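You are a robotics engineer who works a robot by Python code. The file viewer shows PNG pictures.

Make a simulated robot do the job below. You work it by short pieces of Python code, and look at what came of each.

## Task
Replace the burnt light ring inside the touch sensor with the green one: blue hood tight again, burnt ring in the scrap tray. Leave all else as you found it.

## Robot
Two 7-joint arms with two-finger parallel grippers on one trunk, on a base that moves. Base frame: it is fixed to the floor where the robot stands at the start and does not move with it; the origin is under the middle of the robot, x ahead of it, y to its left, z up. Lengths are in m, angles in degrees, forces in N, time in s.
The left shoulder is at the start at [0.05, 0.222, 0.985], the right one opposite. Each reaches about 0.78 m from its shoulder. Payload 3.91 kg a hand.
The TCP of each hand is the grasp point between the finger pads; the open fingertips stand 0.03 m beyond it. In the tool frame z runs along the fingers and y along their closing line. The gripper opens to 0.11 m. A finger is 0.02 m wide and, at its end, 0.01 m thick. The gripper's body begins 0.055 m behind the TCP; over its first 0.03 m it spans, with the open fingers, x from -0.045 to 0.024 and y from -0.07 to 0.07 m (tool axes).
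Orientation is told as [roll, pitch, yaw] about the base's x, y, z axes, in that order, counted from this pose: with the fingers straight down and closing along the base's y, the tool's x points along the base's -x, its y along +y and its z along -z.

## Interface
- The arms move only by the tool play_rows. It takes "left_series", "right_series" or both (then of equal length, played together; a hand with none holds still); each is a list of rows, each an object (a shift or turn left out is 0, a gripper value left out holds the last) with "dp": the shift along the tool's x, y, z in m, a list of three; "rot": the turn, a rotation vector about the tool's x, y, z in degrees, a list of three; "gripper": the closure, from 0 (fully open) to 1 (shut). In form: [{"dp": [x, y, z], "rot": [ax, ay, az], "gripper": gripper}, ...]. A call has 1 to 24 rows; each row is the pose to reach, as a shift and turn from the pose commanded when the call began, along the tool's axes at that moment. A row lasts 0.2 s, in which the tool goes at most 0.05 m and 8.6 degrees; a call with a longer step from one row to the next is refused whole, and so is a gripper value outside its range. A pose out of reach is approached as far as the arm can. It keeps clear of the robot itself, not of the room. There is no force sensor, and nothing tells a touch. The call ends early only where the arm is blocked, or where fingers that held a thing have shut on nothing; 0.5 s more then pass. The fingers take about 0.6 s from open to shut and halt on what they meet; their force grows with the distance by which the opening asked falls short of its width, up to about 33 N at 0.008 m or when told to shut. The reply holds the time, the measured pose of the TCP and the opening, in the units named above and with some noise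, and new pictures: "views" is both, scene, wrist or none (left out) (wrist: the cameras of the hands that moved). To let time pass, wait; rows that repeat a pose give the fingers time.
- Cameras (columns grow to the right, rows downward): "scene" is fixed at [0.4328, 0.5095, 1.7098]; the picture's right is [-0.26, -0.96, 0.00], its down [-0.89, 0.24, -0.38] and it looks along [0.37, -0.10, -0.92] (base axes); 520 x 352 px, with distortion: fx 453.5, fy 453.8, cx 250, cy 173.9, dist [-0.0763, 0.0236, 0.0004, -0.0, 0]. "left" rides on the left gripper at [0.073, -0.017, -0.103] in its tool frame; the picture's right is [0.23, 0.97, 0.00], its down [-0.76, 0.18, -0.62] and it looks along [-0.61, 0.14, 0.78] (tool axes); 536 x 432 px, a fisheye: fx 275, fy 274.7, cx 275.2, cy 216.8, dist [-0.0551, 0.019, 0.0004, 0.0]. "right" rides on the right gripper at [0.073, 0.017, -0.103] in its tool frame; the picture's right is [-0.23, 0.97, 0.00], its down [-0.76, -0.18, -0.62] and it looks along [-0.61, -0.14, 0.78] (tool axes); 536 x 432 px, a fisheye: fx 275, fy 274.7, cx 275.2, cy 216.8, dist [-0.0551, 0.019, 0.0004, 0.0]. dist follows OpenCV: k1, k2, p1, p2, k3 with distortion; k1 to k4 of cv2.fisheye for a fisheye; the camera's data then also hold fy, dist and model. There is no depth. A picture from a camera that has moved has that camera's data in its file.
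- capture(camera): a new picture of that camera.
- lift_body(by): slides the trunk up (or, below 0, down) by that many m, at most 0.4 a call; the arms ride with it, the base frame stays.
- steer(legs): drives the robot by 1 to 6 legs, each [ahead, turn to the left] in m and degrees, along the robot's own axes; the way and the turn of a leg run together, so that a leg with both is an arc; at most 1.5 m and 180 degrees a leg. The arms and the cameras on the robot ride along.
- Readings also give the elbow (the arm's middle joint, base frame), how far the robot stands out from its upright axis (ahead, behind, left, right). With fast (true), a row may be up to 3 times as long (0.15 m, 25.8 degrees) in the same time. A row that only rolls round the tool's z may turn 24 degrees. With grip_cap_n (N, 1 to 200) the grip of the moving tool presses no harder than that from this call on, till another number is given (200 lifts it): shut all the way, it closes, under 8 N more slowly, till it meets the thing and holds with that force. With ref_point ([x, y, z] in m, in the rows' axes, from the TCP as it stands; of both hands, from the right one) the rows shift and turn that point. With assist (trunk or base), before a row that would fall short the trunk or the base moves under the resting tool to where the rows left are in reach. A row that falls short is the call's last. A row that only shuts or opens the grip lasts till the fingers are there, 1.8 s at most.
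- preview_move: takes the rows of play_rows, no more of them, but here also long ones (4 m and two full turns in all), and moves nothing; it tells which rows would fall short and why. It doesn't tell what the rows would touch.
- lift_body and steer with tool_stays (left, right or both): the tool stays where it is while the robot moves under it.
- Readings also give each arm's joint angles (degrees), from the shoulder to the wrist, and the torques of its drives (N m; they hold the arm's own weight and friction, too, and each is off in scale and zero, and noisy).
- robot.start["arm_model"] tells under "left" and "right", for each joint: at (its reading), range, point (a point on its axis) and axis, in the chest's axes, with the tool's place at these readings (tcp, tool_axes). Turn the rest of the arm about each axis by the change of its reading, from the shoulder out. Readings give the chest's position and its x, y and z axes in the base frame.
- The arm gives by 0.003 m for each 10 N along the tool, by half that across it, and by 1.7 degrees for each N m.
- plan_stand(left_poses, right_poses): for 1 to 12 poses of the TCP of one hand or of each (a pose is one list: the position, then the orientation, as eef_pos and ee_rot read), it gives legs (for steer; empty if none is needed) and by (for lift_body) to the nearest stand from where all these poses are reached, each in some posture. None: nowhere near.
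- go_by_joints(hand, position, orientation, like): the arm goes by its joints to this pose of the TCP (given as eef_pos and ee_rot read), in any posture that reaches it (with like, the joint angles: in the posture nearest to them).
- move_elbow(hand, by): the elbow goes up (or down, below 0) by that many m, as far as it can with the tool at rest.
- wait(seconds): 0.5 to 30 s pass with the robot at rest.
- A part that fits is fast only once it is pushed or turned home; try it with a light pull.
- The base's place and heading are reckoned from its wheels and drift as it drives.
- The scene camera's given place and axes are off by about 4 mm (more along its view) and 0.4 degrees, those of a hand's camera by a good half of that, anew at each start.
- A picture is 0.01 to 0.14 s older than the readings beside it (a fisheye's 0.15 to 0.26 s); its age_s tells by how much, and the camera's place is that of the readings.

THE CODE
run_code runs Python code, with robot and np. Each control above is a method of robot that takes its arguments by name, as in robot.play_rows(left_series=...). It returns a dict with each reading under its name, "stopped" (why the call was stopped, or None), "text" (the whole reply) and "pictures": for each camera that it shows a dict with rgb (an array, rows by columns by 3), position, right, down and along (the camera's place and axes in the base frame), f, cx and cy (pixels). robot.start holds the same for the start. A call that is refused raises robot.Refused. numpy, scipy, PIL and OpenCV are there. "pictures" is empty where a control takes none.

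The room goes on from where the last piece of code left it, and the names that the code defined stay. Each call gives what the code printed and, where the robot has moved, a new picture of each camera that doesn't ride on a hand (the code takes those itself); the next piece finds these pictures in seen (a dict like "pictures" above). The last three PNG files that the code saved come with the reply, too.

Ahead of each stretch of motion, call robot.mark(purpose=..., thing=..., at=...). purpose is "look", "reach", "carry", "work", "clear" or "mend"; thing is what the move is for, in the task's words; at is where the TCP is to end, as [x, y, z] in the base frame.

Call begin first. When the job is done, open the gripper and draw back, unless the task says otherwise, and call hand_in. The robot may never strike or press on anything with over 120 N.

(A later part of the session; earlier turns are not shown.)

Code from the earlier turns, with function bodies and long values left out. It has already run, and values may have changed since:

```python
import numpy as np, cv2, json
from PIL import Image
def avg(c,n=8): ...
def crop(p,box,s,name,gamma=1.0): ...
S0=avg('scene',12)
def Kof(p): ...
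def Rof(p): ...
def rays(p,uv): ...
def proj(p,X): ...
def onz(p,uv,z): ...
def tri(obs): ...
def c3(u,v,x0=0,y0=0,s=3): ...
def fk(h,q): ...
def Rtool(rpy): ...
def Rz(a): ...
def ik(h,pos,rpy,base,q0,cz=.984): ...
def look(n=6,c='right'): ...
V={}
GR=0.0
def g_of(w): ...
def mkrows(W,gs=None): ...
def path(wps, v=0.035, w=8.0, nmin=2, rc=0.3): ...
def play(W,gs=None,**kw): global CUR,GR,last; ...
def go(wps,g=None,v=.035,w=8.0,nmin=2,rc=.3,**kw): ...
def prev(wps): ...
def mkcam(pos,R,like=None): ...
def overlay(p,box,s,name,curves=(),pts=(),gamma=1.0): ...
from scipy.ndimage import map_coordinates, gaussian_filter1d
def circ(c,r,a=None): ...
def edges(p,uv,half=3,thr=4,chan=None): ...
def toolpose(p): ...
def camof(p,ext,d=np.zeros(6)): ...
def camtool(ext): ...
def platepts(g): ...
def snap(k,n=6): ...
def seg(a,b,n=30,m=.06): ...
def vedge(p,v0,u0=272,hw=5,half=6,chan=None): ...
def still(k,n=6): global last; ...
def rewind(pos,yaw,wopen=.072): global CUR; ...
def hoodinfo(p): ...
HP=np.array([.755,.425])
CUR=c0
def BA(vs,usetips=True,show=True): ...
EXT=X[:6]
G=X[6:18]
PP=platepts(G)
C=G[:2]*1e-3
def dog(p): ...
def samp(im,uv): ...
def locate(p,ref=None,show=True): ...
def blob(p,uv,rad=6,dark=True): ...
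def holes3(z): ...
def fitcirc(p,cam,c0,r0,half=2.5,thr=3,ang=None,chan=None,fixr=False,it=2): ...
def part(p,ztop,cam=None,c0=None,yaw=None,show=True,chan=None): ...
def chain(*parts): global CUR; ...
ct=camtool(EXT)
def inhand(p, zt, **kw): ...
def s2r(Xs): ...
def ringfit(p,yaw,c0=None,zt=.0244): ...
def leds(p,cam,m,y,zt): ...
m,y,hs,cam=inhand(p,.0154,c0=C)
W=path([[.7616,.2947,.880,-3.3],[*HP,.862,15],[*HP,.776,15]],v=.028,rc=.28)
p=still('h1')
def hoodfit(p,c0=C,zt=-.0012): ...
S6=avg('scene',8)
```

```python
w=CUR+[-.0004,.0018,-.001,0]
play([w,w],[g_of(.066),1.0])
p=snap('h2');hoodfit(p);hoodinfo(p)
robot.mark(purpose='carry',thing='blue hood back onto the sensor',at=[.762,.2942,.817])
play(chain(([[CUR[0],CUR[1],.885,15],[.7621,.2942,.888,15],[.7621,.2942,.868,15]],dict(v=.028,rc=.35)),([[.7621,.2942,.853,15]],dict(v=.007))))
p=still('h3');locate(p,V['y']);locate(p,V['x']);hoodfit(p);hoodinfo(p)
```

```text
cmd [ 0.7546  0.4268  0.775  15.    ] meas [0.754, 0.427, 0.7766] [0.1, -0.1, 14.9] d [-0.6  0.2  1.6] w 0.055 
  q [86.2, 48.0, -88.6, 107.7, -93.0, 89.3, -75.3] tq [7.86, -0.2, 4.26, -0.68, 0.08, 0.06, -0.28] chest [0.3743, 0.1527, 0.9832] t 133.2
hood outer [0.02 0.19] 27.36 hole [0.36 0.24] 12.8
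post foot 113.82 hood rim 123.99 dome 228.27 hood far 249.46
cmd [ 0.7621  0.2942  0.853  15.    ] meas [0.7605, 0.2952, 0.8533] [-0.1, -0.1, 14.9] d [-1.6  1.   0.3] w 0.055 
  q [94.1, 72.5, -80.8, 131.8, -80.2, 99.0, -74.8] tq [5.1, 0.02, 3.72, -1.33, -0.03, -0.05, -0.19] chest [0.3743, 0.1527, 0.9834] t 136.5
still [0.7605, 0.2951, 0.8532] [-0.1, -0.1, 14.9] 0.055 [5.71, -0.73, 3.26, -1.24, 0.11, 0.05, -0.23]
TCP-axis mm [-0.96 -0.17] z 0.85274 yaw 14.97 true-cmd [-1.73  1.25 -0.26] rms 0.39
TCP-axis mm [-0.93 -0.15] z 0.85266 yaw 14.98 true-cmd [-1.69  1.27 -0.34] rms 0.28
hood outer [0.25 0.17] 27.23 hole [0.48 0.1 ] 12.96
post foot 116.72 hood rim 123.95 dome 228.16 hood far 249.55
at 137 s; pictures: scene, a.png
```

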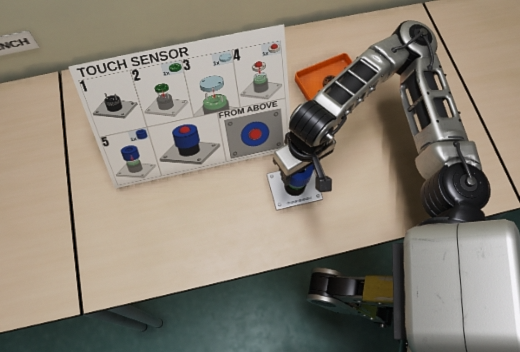

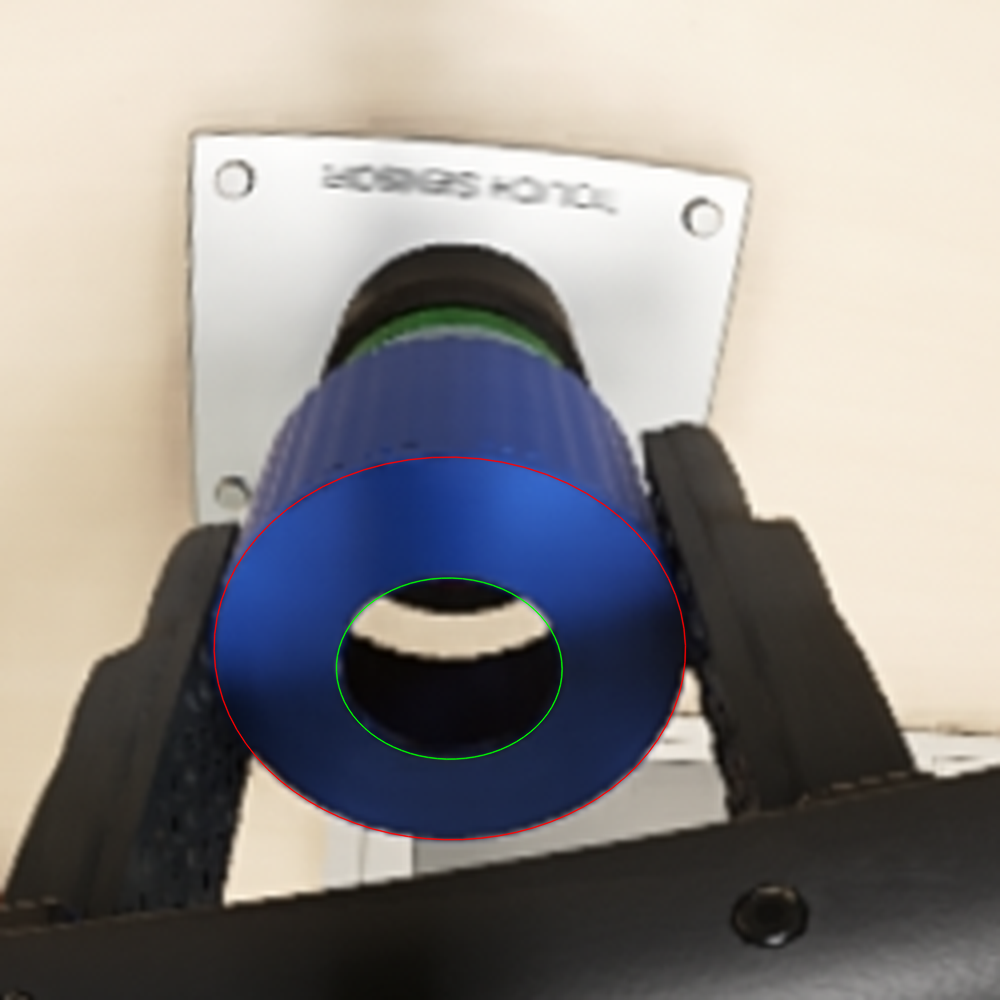

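```python
go([[.7621,.2942,.8235,15]],v=.007)
p=still('h4');locate(p,V['y']);hoodfit(p);hoodinfo(p)
```

```text
cmd [ 0.7621  0.2942  0.8235 15.    ] meas [0.7634, 0.2944, 0.8239] [-0.1, 0.0, 14.9] d [1.3 0.2 0.4] w 0.055 
  q [90.0, 73.6, -83.0, 132.7, -85.3, 95.2, -75.5] tq [5.37, -0.84, 3.03, -1.04, 0.0, -0.06, -0.25] chest [0.3744, 0.1527, 0.9834] t 138.4
still [0.763, 0.2945, 0.8241] [-0.1, -0.1, 14.9] 0.055 [5.87, -0.88, 3.4, -0.76, 0.05, 0.07, -0.34]
TCP-axis mm [ 0.44 -0.64] z 0.82409 yaw 15.02 true-cmd [-0.32  0.78  0.59] rms 0.28
hood outer [0.28 0.18] 27.22 hole [0.38 0.23] 12.84
post foot 108.61 hood rim 123.56 dome 214.89 hood far 249.57
at 139 s; pictures: scene, a.png
```

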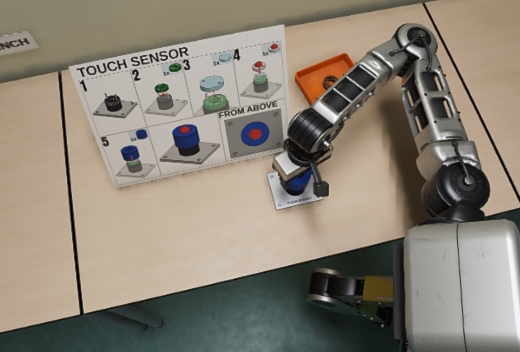

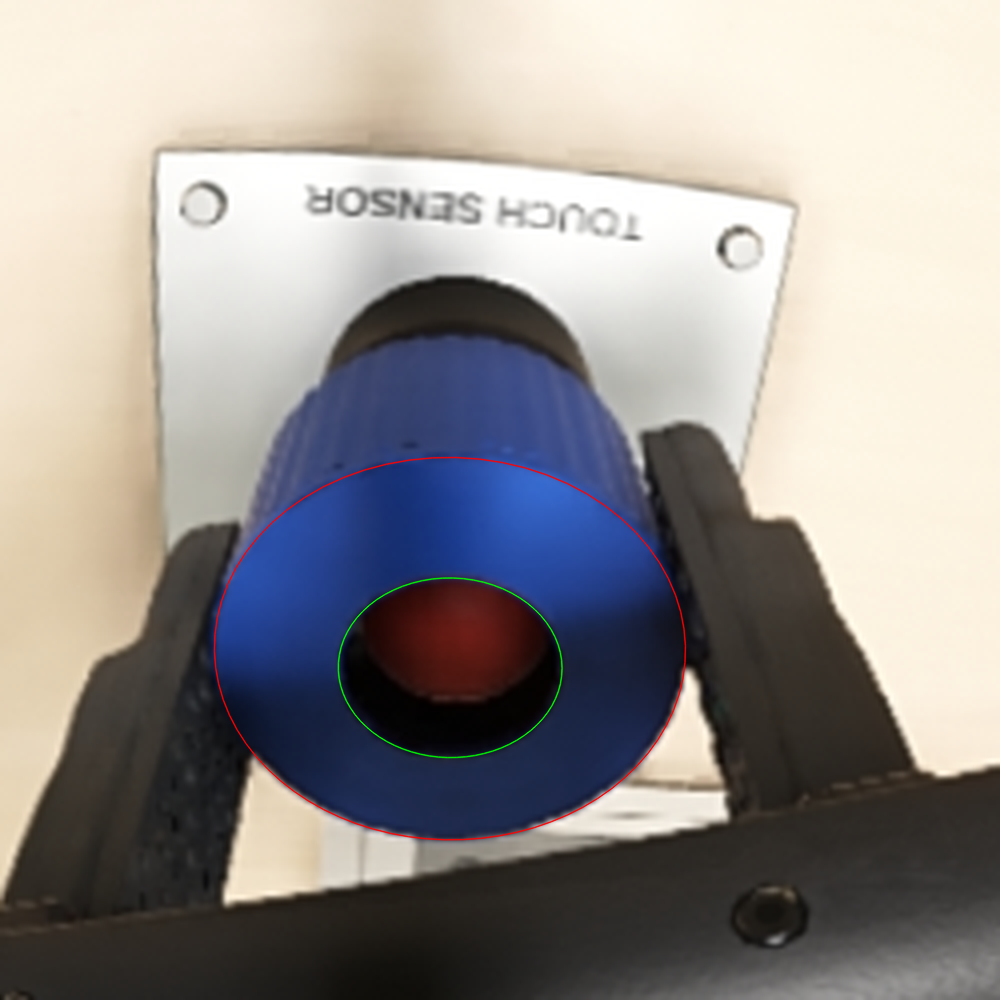

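```python
play([[.7614,.2945,z,15] for z in (.8228,.8210,.8190,.8172,.8162)])
p=still('h5');locate(p,V['y']);hoodfit(p);hoodinfo(p)
```

```text
cmd [ 0.7614  0.2945  0.8162 15.    ] meas [0.7606, 0.2955, 0.819] [0.0, -0.1, 14.9] d [-0.8  1.   2.8] w 0.0552 
  q [89.2, 73.4, -83.3, 132.9, -86.1, 94.6, -75.2] tq [3.12, -0.27, 2.29, -0.74, -0.11, -0.21, -0.28] chest [0.374, 0.1525, 0.9836] t 140.2
still [0.7606, 0.2955, 0.819] [0.0, -0.1, 14.9] 0.0552 [3.69, 0.25, 2.27, -1.12, -0.1, -0.16, -0.22]
TCP-axis mm [-0.95 -0.07] z 0.81951 yaw 15.01 true-cmd [-1.01  1.05  3.31] rms 0.28
hood outer [0.03 0.26] 27.28 hole [0.31 0.27] 12.85
post foot 112.15 hood rim 123.61 dome 223.05 hood far 249.01
at 141 s; pictures: scene, a.png
```

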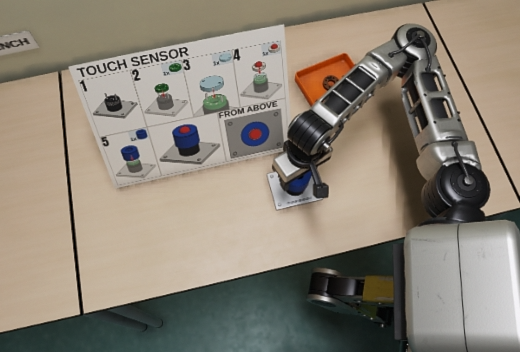

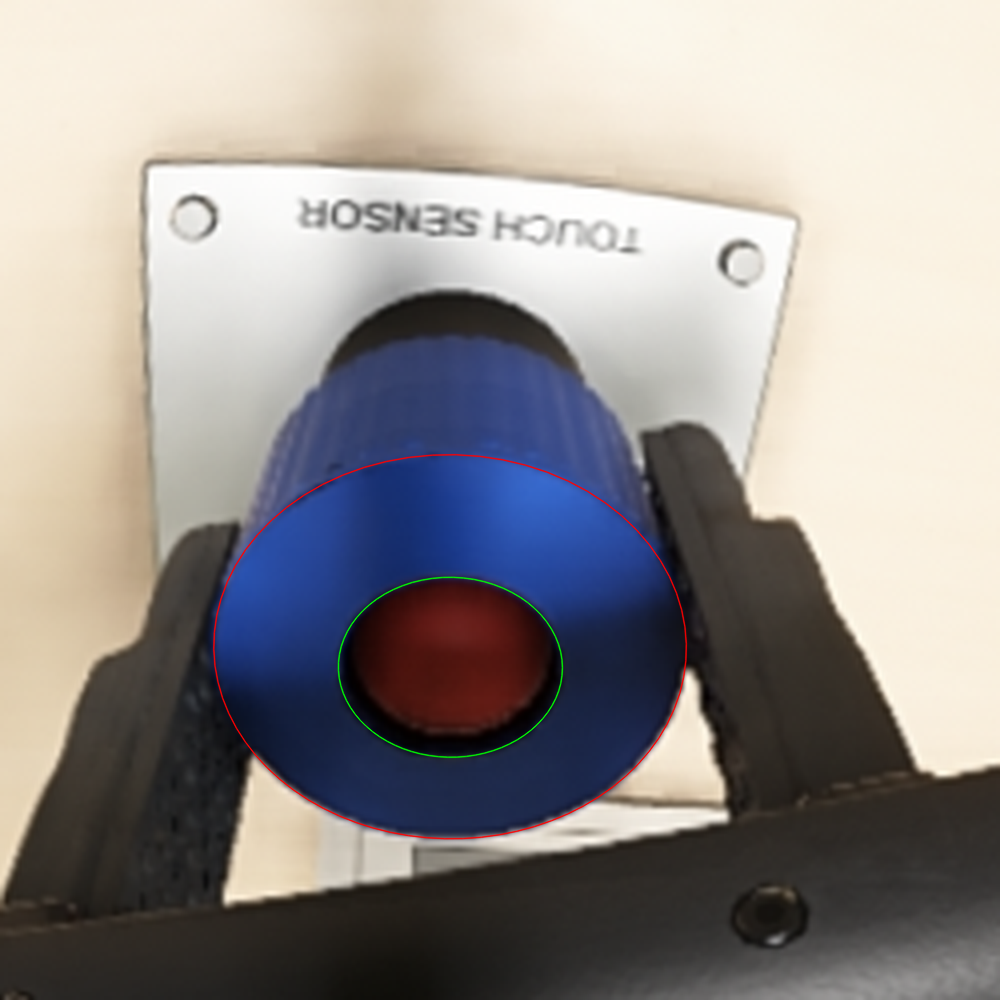

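```python
AX=np.array([.7617,.2943])
robot.mark(purpose='work',thing='screw the blue hood tight',at=[*AX,.812])
go([[*AX,.8160,-100]]);hoodinfo(snap('h6'))
go([[*AX,.8155,-220]]);hoodinfo(snap('h7'))
crop(V['h6'],(160,40,410,290),4,'a.png');crop(V['h7'],(160,40,410,290),4,'b.png')
```

```text
cmd [   0.7617    0.2943    0.816  -100.    ] meas [0.7624, 0.2955, 0.819] [0.0, 0.1, -99.8] d [0.7 1.2 3. ] w 0.0552 
  q [89.9, 73.4, -84.3, 132.8, -86.2, 94.1, 39.3] tq [3.62, 0.64, 2.73, -0.53, 0.2, 0.35, -0.16] chest [0.3747, 0.1539, 0.9845] t 144.2
post foot 112.8 hood rim 123.75 dome 224.35 hood far 248.9
cmd [   0.7617    0.2943    0.8155 -220.    ] meas [0.7626, 0.2952, 0.8179] [0.0, 0.0, 140.0] d [0.9 0.9 2.4] w 0.0552 
  q [91.4, 73.6, -86.2, 132.9, -86.2, 93.6, 159.4] tq [3.5, -0.66, 2.39, -1.06, 0.19, -0.5, -0.16] chest [0.3748, 0.1537, 0.9846] t 148.0
post foot 112.85 hood rim 123.68 dome 225.93 hood far 248.8
at 148 s; pictures: scene, a.png, b.png
```

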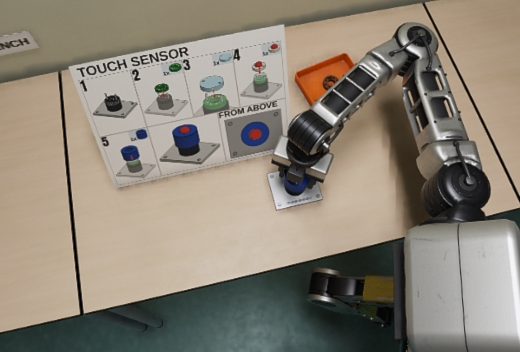

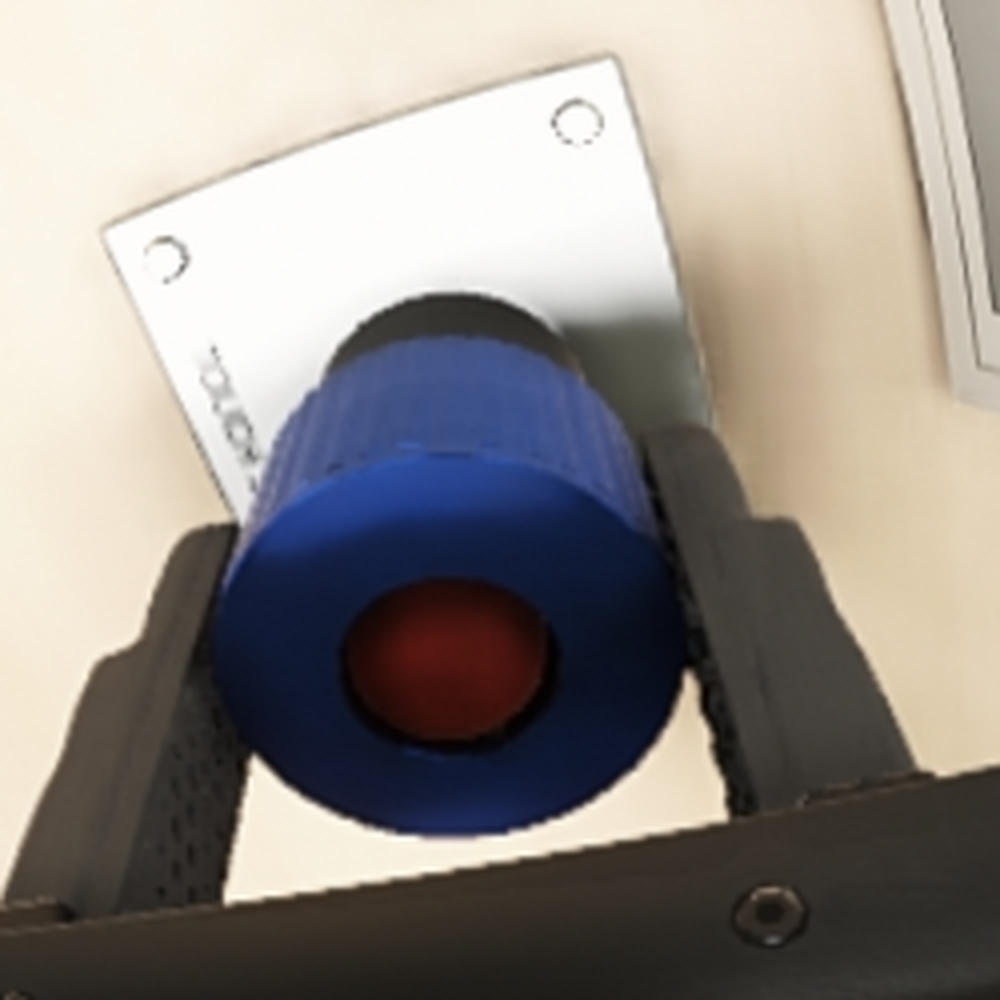

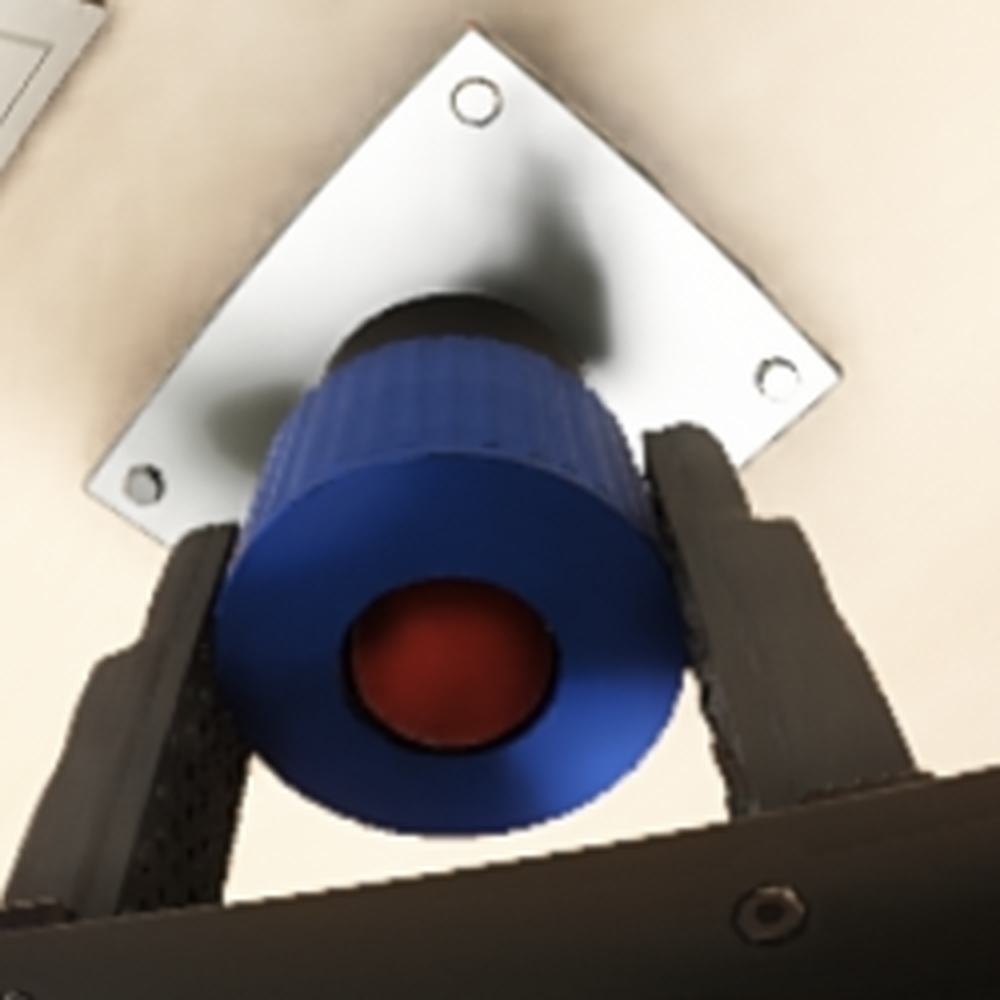

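```python
rewind([*AX,.8165],105);hoodinfo(snap('h8'))
go([[*AX,.8140,-220]]);hoodinfo(snap('h9'))
crop(V['h9'],(160,40,410,290),4,'a.png')
```

```text
cmd [  0.7617   0.2943   0.8165 105.    ] meas [0.7619, 0.2947, 0.8163] [0.1, -0.1, 105.1] d [ 0.2  0.4 -0.2] w 0.0549 
  q [86.6, 73.5, -81.6, 132.9, -87.1, 94.2, -165.7] tq [5.38, -0.13, 3.47, -0.73, 0.08, 0.05, -0.2] chest [0.3745, 0.1541, 0.9858] t 153.1
post foot 111.73 hood rim 122.85 dome 226.35 hood far 249.6
cmd [  0.7617   0.2943   0.8152 -57.5   ] meas [0.7623, 0.2952, 0.8158] [0.0, -0.1, -57.7] d [0.6 0.9 0.6] w 0.0549 
  q [89.5, 73.5, -84.8, 133.0, -87.0, 93.7, -2.7] tq [5.21, -1.02, 3.88, -0.99, 0.02, -0.01, -0.23] chest [0.3741, 0.153, 0.9858] t 157.7
cmd [   0.7617    0.2943    0.814  -220.    ] meas [0.7626, 0.2968, 0.8141] [0.2, 0.0, 139.9] d [0.9 2.5 0.1] w 0.0549 
  q [91.3, 73.6, -86.6, 132.8, -86.5, 93.0, 159.4] tq [4.59, -0.41, 3.3, -0.99, 0.05, -0.11, -0.16] chest [0.3742, 0.1538, 0.9836] t 162.2
post foot 112.83 hood rim 122.92 dome 228.59 hood far 249.6
at 162 s; pictures: scene, a.png
```

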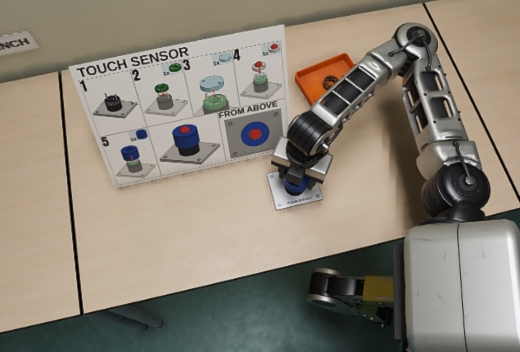

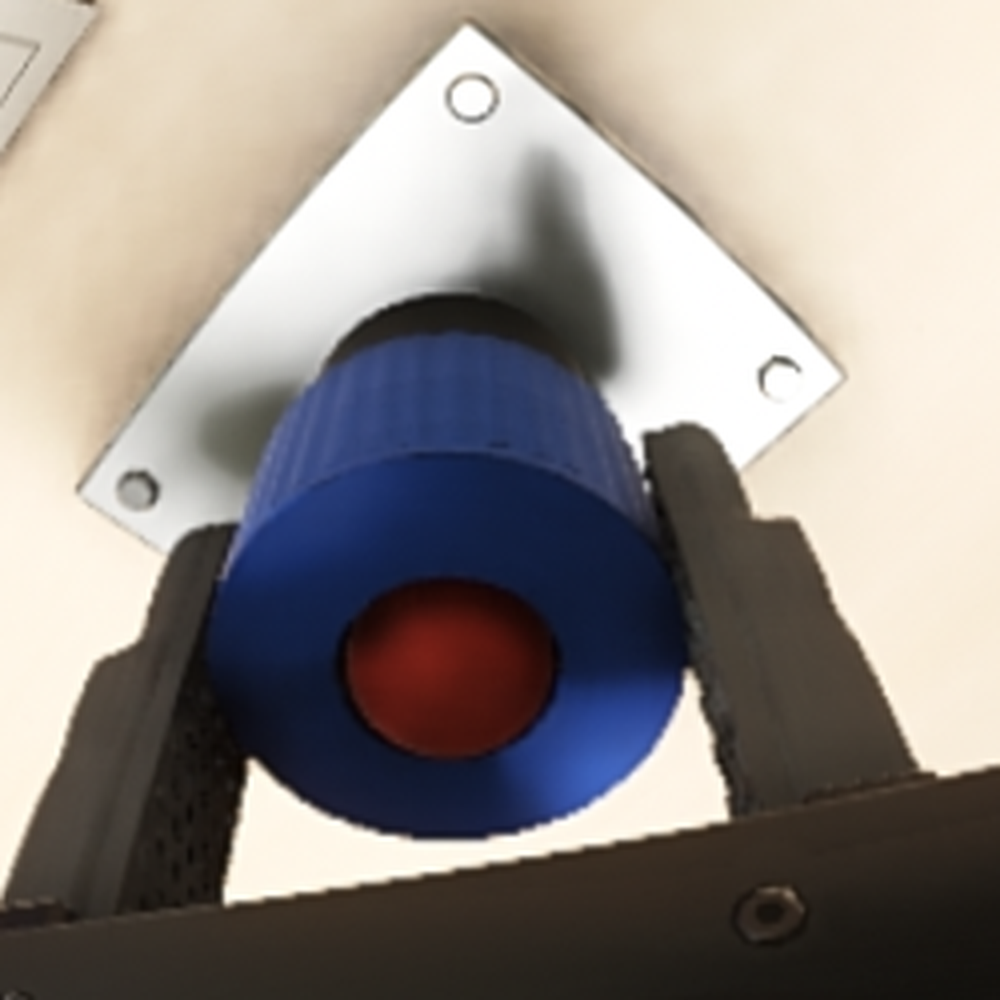

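```python
def hoodinfo(p): print('post foot',vedge(p,112),'hood rim',vedge(p,123,half=4,chan=[-1,0,1]),'dome',vedge(p,229,chan=[1,0,0],half=8),'hood far',vedge(p,249))
for k in ['f','g','h','i','h9']: hoodinfo(V[k])
rewind([*AX,.8145],105);hoodinfo(snap('h10'))
go([[*AX,.8122,-220]]);hoodinfo(snap('h11'))
crop(V['h11'],(160,40,410,290),4,'a.png')
```

```text
post foot 114.21 hood rim 123.14 dome 232.45 hood far 249.6
post foot 114.03 hood rim 123.15 dome 231.4 hood far 249.64
post foot 113.95 hood rim 123.1 dome 231.09 hood far 249.63
post foot 113.07 hood rim 123.12 dome 229.9 hood far 249.6
post foot 112.83 hood rim 122.92 dome 228.67 hood far 249.6
cmd [  0.7617   0.2943   0.8145 105.    ] meas [0.7608, 0.2942, 0.8147] [0.1, -0.2, 105.2] d [-0.9 -0.1  0.2] w 0.055 
  q [86.9, 73.7, -82.5, 133.0, -87.5, 93.7, -165.8] tq [4.95, 0.75, 3.08, -0.58, 0.06, 0.05, -0.24] chest [0.3741, 0.1539, 0.9878] t 167.3
post foot 112.83 hood rim 123.27 dome 228.32 hood far 249.37
cmd [  0.7617   0.2943   0.8134 -57.5   ] meas [0.7616, 0.2953, 0.8141] [0.1, -0.3, -57.6] d [-0.1  1.   0.8] w 0.055 
  q [88.5, 73.3, -83.8, 133.0, -87.2, 94.0, -2.7] tq [4.36, 0.08, 3.09, -0.81, 0.09, 0.06, -0.19] chest [0.3743, 0.154, 0.9856] t 171.9
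cmd [   0.7617    0.2943    0.8122 -220.    ] meas [0.7621, 0.2964, 0.8144] [0.0, -0.2, 140.0] d [0.4 2.1 2.2] w 0.055 
  q [90.1, 73.7, -85.7, 132.9, -86.8, 93.1, 159.2] tq [4.39, 0.34, 2.92, -0.36, 0.15, -0.01, -0.14] chest [0.3743, 0.154, 0.9855] t 176.3
post foot 114.03 hood rim 123.35 dome 231.06 hood far 249.36
at 176 s; pictures: scene, a.png
```

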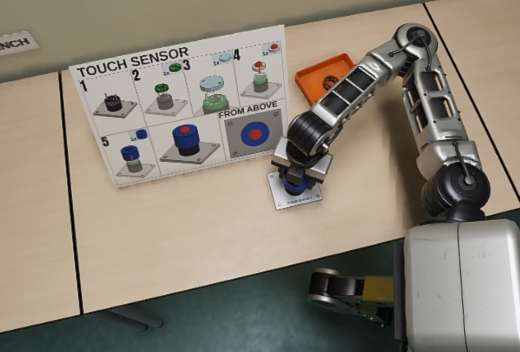

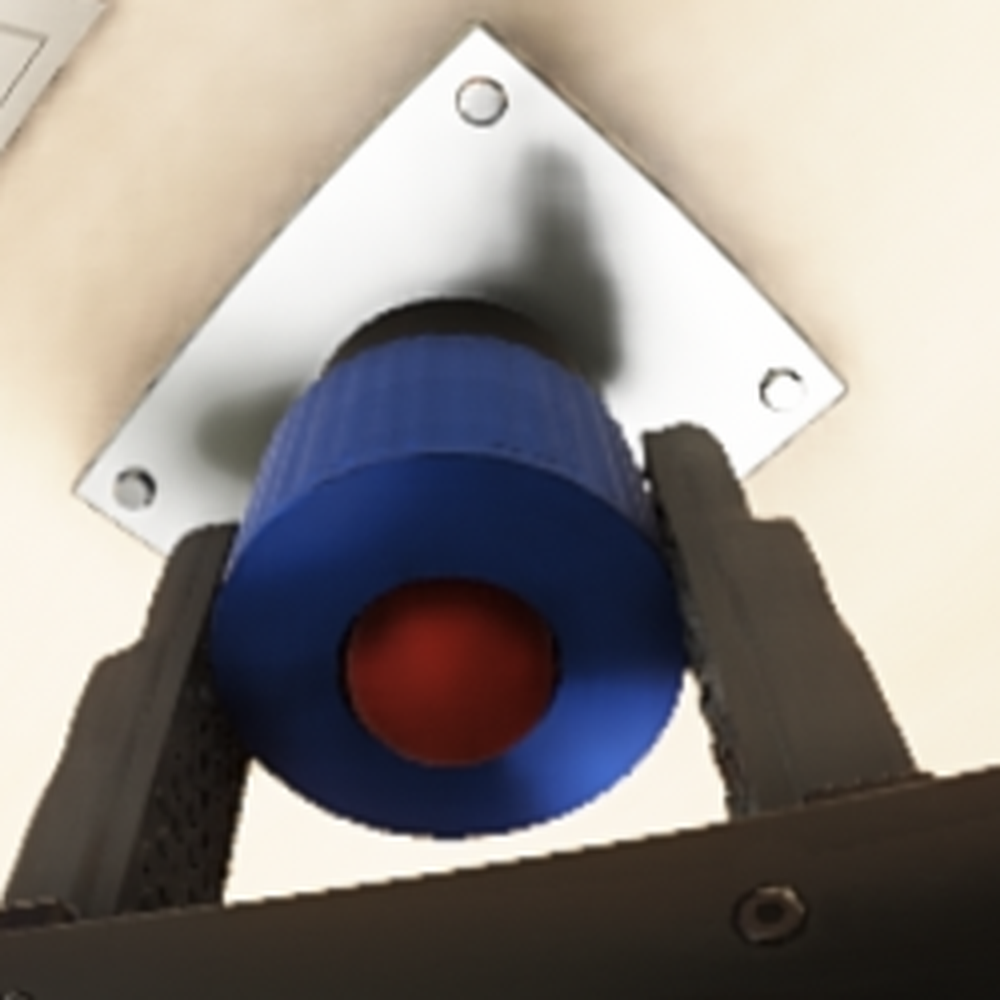

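```python
rewind([*AX,.8125],105);hoodinfo(snap('h12'))
go([[*AX,.8115,-60]]);hoodinfo(snap('h13'))
def ribs(p,pref):
    cam=mkcam(np.r_[C,0]+Rtool([0,0,0])@ct['position'],Rtool([0,0,0])@Rof(ct)); a=np.arange(125,206,.25)
    def pr(pp):
        s=np.mean([samp(pp['f32'].mean(2),proj(cam,circ(np.r_[C,z],.0276,a))) for z in np.arange(-.028,-.004,.001)],0); return s-gaussian_filter1d(s,16)
    s1,s0=pr(p),pr(pref); win=np.hanning(len(a)); ns=np.arange(30,90); n=ns[np.argmax([abs((s0*win*np.exp(-1j*np.radians(a)*k)).sum()) for k in ns])]
    z=[(s*win*np.exp(-1j*np.radians(a)*n)).sum() for s in (s1,s0)]; return n,round(-np.degrees(np.angle(z[0]/z[1]))/n,2)
print(ribs(V['h13'],V['h12']),ribs(V['g'],V['f']),ribs(V['i'],V['f']))
crop(V['h13'],(160,40,410,290),4,'a.png')
```

```text
cmd [  0.7617   0.2943   0.8125 105.    ] meas [0.762, 0.2957, 0.8125] [-0.3, 0.0, 104.9] d [0.3 1.4 0. ] w 0.055 
  q [86.4, 73.5, -82.2, 133.1, -87.9, 93.9, -165.2] tq [4.82, 0.61, 3.49, -0.75, 0.04, 0.11, -0.27] chest [0.3746, 0.1543, 0.9848] t 181.9
post foot 114.04 hood rim 123.53 dome 232.18 hood far 250.12
cmd [  0.7617   0.2943   0.8115 -60.    ] meas [0.7618, 0.296, 0.8108] [-0.3, 0.0, -60.3] d [ 0.1  1.7 -0.7] w 0.055 
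  q [85.8, 73.5, -81.9, 132.9, -87.9, 93.8, -0.4] tq [5.16, 1.49, 3.94, -0.75, -0.01, 0.05, -0.17] chest [0.3729, 0.1531, 0.9866] t 186.7
post foot 114.94 hood rim 123.64 dome 232.42 hood far 250.46
(np.int64(43), np.float64(-0.65)) (np.int64(38), np.float64(0.08)) (np.int64(38), np.float64(-0.76))
at 187 s; pictures: scene, a.png
```

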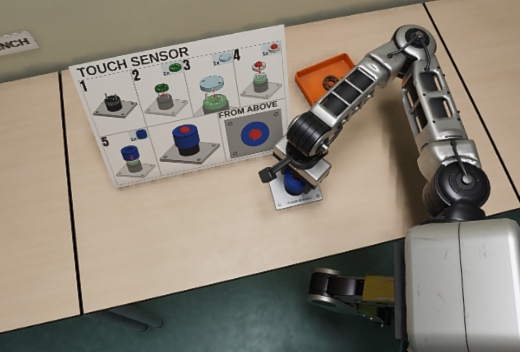

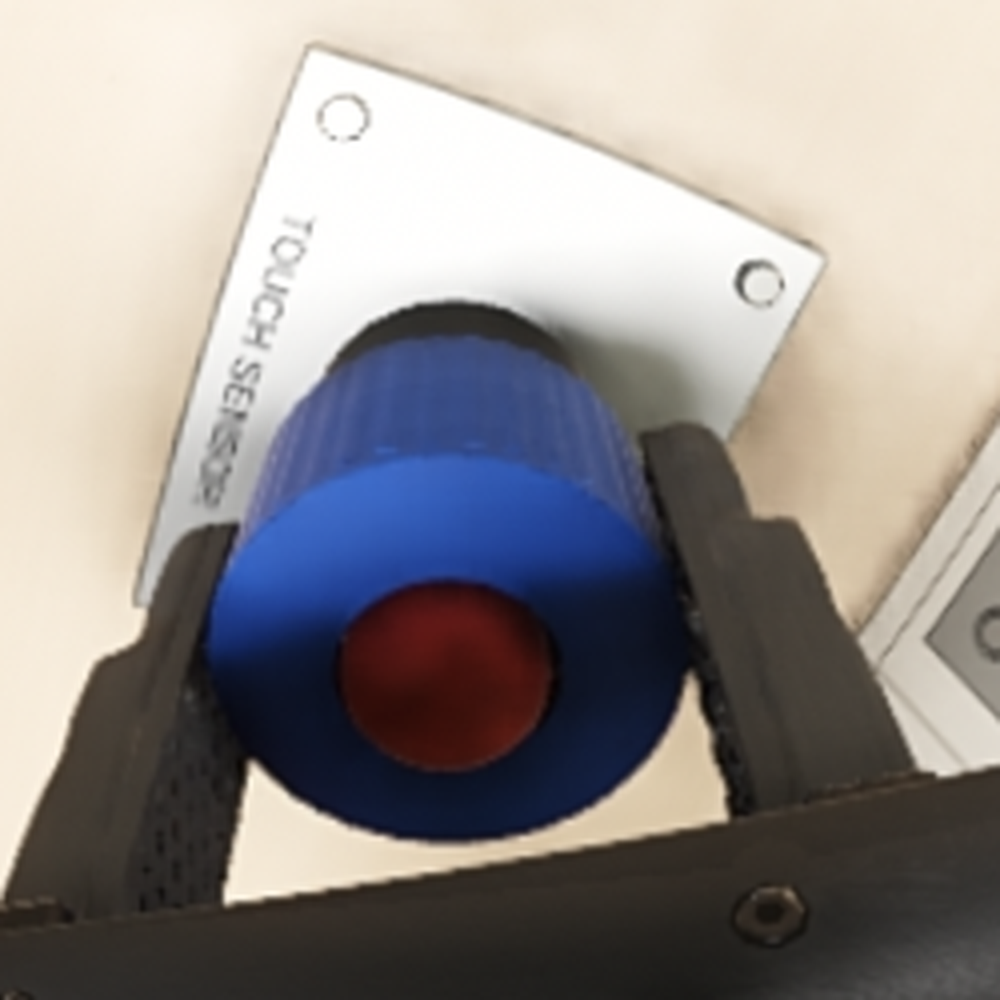

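```python
def lag(): return (last['right_ee_rot'][2]-CUR[3]+180)%360-180
for i in range(12):
    r=play([CUR+[0,0,-.00003,-6],CUR+[0,0,-.00006,-12]])
    tq=last['right_joint torques'][6]; print('   >>> lag',round(lag(),2),'tq7',tq)
    if r['stopped'] or abs(tq+.25)>.35 or lag()>.9: break
p=still('h14');hoodinfo(p);print(ribs(p,V['h13']))
crop(p,(160,40,410,290),4,'a.png')
```

```text
cmd [  0.7617   0.2943   0.8114 -72.    ] meas [0.7619, 0.296, 0.8108] [-0.2, 0.0, -71.9] d [ 0.2  1.7 -0.6] w 0.055 
  q [89.1, 73.6, -85.2, 132.9, -87.3, 93.0, 11.4] tq [4.85, 0.82, 3.95, -0.72, -0.08, -0.02, -0.02] chest [0.3738, 0.1532, 0.9866] t 187.4
   >>> lag 0.1 tq7 -0.02
cmd [  0.7617   0.2943   0.8114 -84.    ] meas [0.7619, 0.296, 0.8107] [-0.2, -0.1, -83.6] d [ 0.2  1.7 -0.7] w 0.055 
  q [88.6, 73.6, -84.7, 132.9, -87.4, 93.1, 22.9] tq [5.28, 0.83, 3.47, -1.19, -0.02, -0.03, 0.13] chest [0.3738, 0.1532, 0.9866] t 188.1
   >>> lag 0.4 tq7 0.13
still [0.7619, 0.296, 0.8107] [-0.2, -0.1, -83.7] 0.055 [5.33, 0.73, 3.13, -1.22, 0.04, 0.01, 0.09]
post foot 115.05 hood rim 123.69 dome 232.66 hood far 250.17
(np.int64(43), np.float64(0.42))
at 189 s; pictures: scene, a.png
```

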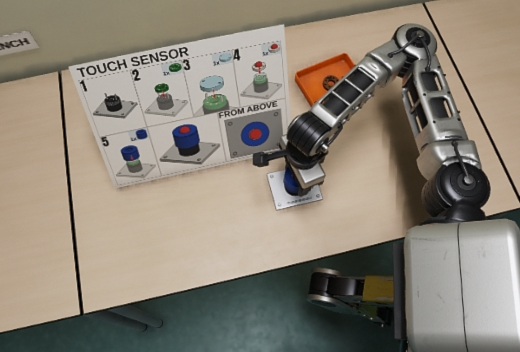

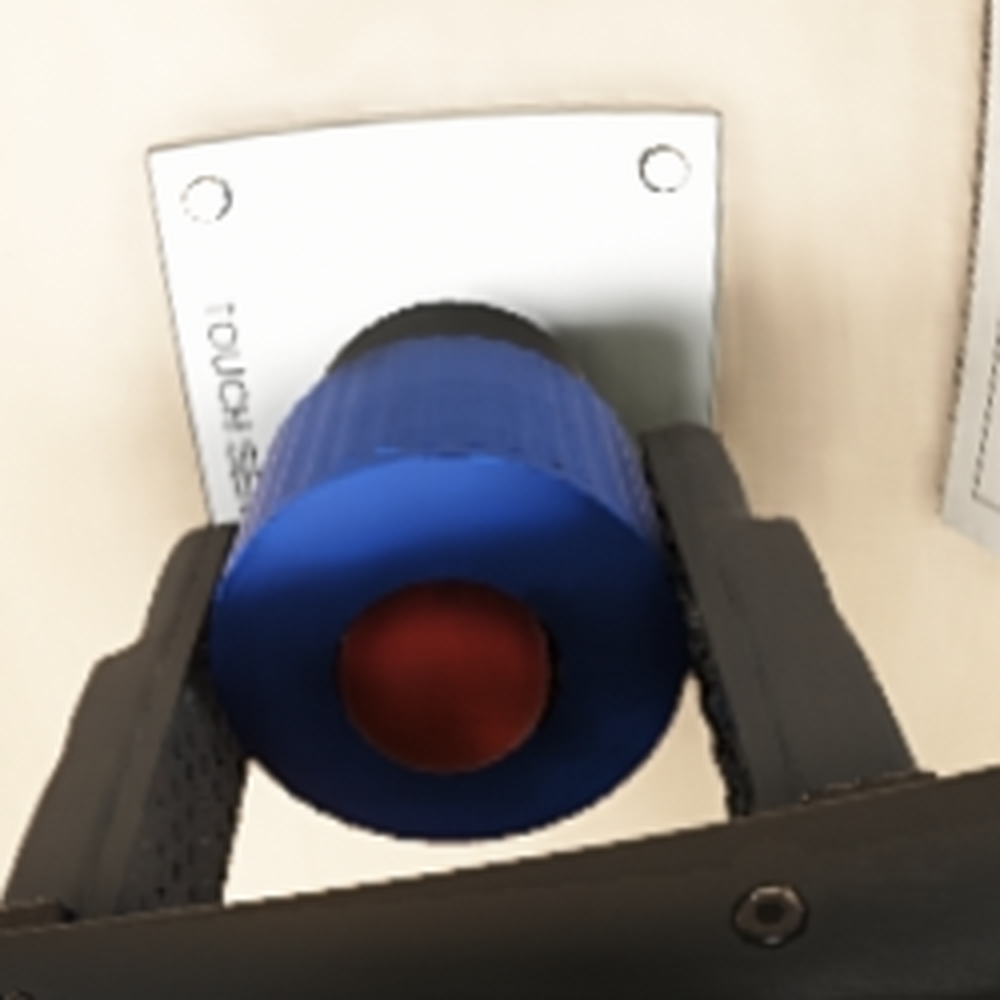

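```python
for i in range(5):
    r=play([CUR+[0,0,-.00002,-4]])
    tq=last['right_joint torques'][6]; p=snap('h15',3); print('   >>> lag',round(lag(),2),'tq7',tq,'slip',ribs(p,V['h14']))
    if r['stopped'] or tq+.25>.7 or lag()>1.3 or abs(ribs(p,V['h14'])[1])>1.5: break
p=snap('h15');hoodinfo(p)
crop(p,(160,40,410,290),4,'a.png')
```

```text
cmd [  0.7617   0.2943   0.8114 -88.    ] meas [0.7618, 0.296, 0.8107] [-0.2, 0.1, -87.5] d [ 0.1  1.7 -0.7] w 0.055 
  q [88.5, 73.6, -84.6, 132.9, -87.4, 93.1, 26.8] tq [5.4, -1.02, 3.49, -0.51, 0.36, -0.26, 0.24] chest [0.374, 0.1531, 0.9866] t 189.0
   >>> lag 0.5 tq7 0.24 slip (np.int64(43), np.float64(0.09))
cmd [  0.7617   0.2943   0.8113 -92.    ] meas [0.7618, 0.2962, 0.8106] [-0.2, 0.0, -90.2] d [ 0.1  1.9 -0.7] w 0.0551 
  q [88.4, 73.5, -84.4, 132.9, -87.5, 93.2, 29.7] tq [4.93, 0.42, 3.96, -0.87, 0.38, -0.67, 1.06] chest [0.374, 0.1531, 0.9865] t 189.5
   >>> lag 1.8 tq7 1.06 slip (np.int64(43), np.float64(-0.05))
post foot 115.03 hood rim 123.74 dome 232.69 hood far 250.17
at 190 s; pictures: scene, a.png
```

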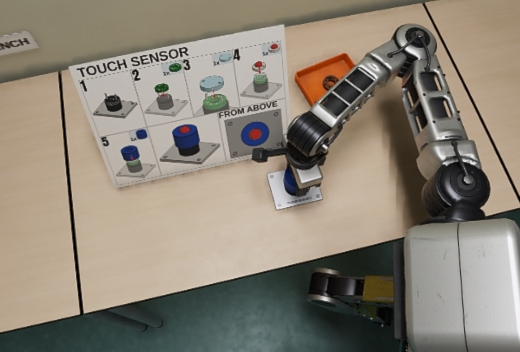

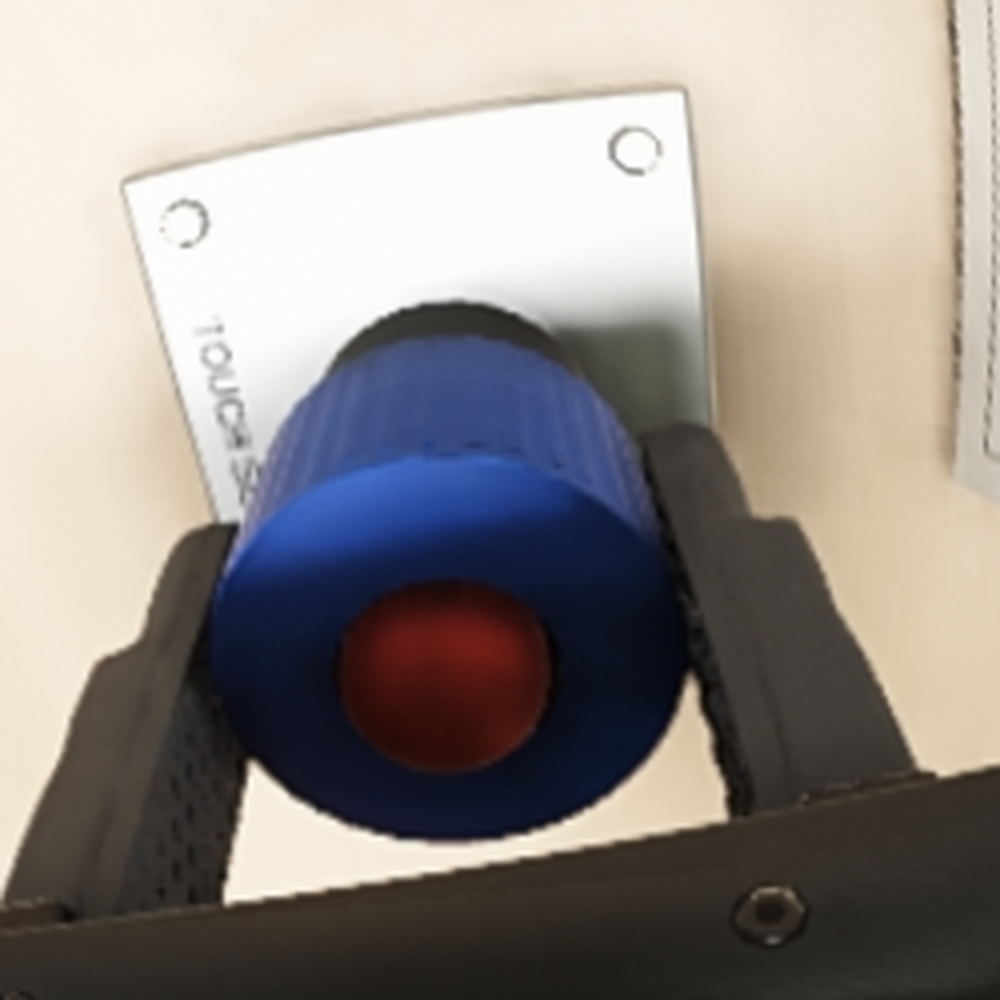

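```python
END=[.735,.345,.935,-85]
END=[.80,.19,.93,-90]
prev([[*AX,.89,-90.3],END])
robot.mark(purpose='clear',thing='touch sensor',at=END[:3])
play([np.r_[CUR[:3],-90.4],np.r_[CUR[:3],-90.4]],[g_of(.06),g_of(.085)])
go([[*AX,.872,-90.4]],v=.025,g=g_of(.1))
p=still('fin');c=camof(p,EXT)
overlay(p,(170,20,400,250),4,'a.png',[proj(c,circ(np.r_[C,G[8]*1e-3],G[9]*1e-3))],[proj(c,list(PP.values()))]);
go([[.765,.285,.90,-90.3],END],v=.03,g=0.0,rc=.45)
S7=avg('scene',12)
a=crop(S0,(255,150,335,220),10,'b.png');b=crop(S7,(255,150,335,220),10,'b.png')
Image.fromarray(np.hstack([np.array(a),np.array(b)])).save('b.png')
p=snap('fin2');Image.fromarray(np.hstack([np.array(crop(S7,(0,0,520,352),2,'c.png')),np.array(crop(p,(0,0,536,352),2,'c.png'))])).save('c.png')
```

```text
every row is in reach
cmd [  0.7617   0.2943   0.8113 -90.4   ] meas [0.7617, 0.2962, 0.8106] [-0.3, 0.0, -90.3] d [ 0.   1.9 -0.7] w 0.0851 
  q [88.3, 73.6, -84.4, 132.9, -87.5, 93.2, 29.7] tq [4.48, -0.25, 3.56, -0.7, 0.11, 0.0, -0.3] chest [0.3737, 0.1532, 0.9865] t 190.2
cmd [  0.7617   0.2943   0.872  -90.4   ] meas [0.7619, 0.2966, 0.8738] [-0.1, 0.2, -90.2] d [0.2 2.3 1.8] w 0.1004 
  q [95.1, 71.9, -77.6, 130.5, -77.4, 101.7, 30.4] tq [5.02, -2.01, 3.66, -1.96, 0.0, 0.08, -0.27] chest [0.3737, 0.1532, 0.9865] t 191.3
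still [0.7619, 0.2966, 0.8735] [-0.1, 0.1, -90.2] 0.1004 [5.14, -1.89, 3.48, -1.24, 0.04, 0.03, -0.24]
cmd [  0.8    0.19   0.93 -90.  ] meas [0.7997, 0.1906, 0.9302] [-0.4, 0.0, -90.2] d [-0.3  0.6  0.2] w 0.1086 
  q [101.8, 93.2, -68.0, 133.0, -65.6, 114.4, 15.4] tq [2.91, -3.36, 2.57, -2.24, -0.01, 0.11, -0.22] chest [0.3737, 0.1531, 0.9865] t 193.4
at 193 s; pictures: scene, a.png, b.png
```

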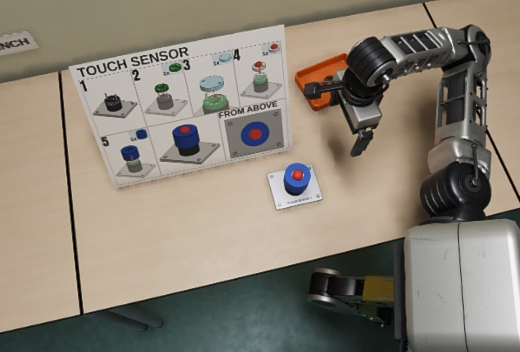

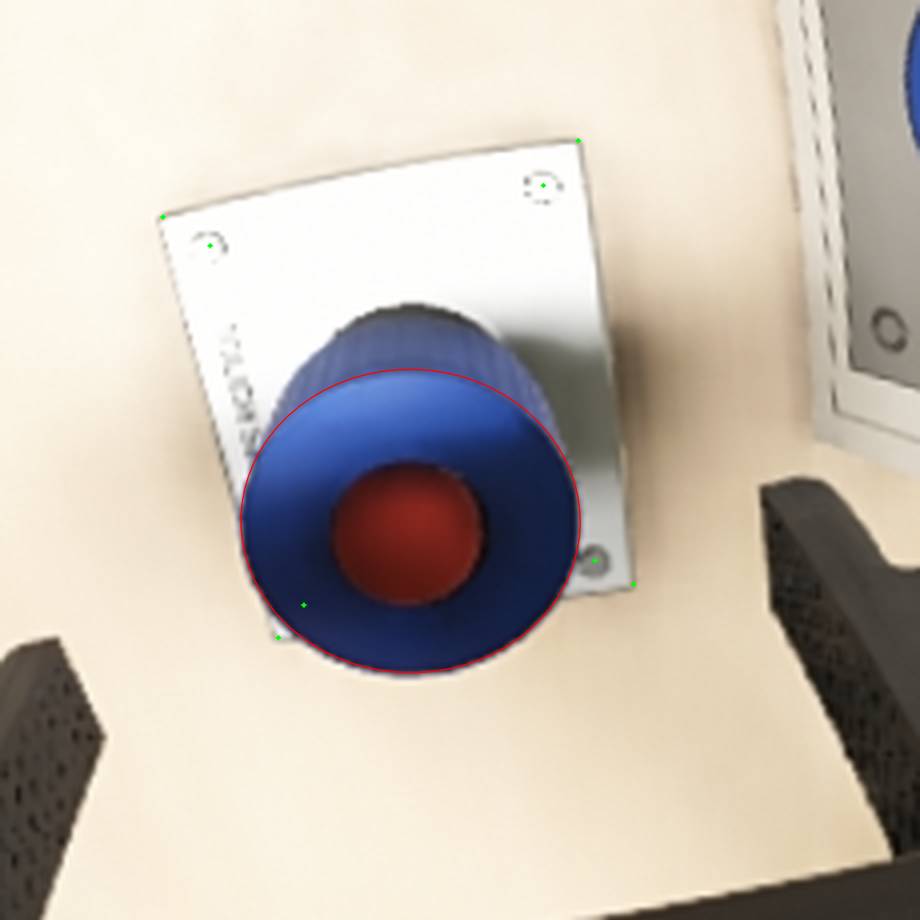

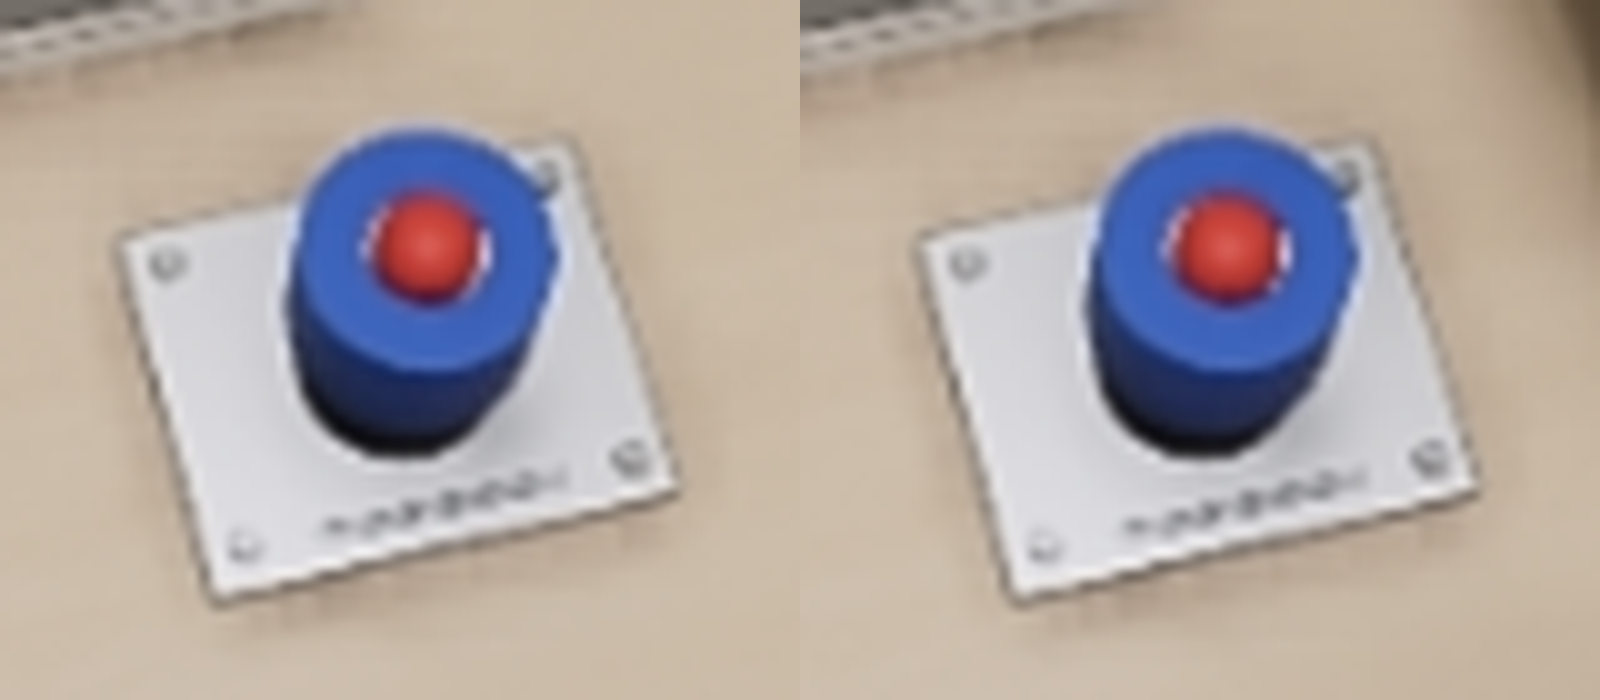

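```python
crop(V['fin2'],(0,0,536,432),2,'a.png')
Image.fromarray(np.hstack([S0['rgb'],S7['rgb'],np.abs(S0['rgb']*1.-S7['rgb']).astype(np.uint8)])).save('b.png')
crop(V['fin'],(0,0,536,432),2,'c.png')
```

```text
at 193 s; pictures: a.png, b.png, c.png
```

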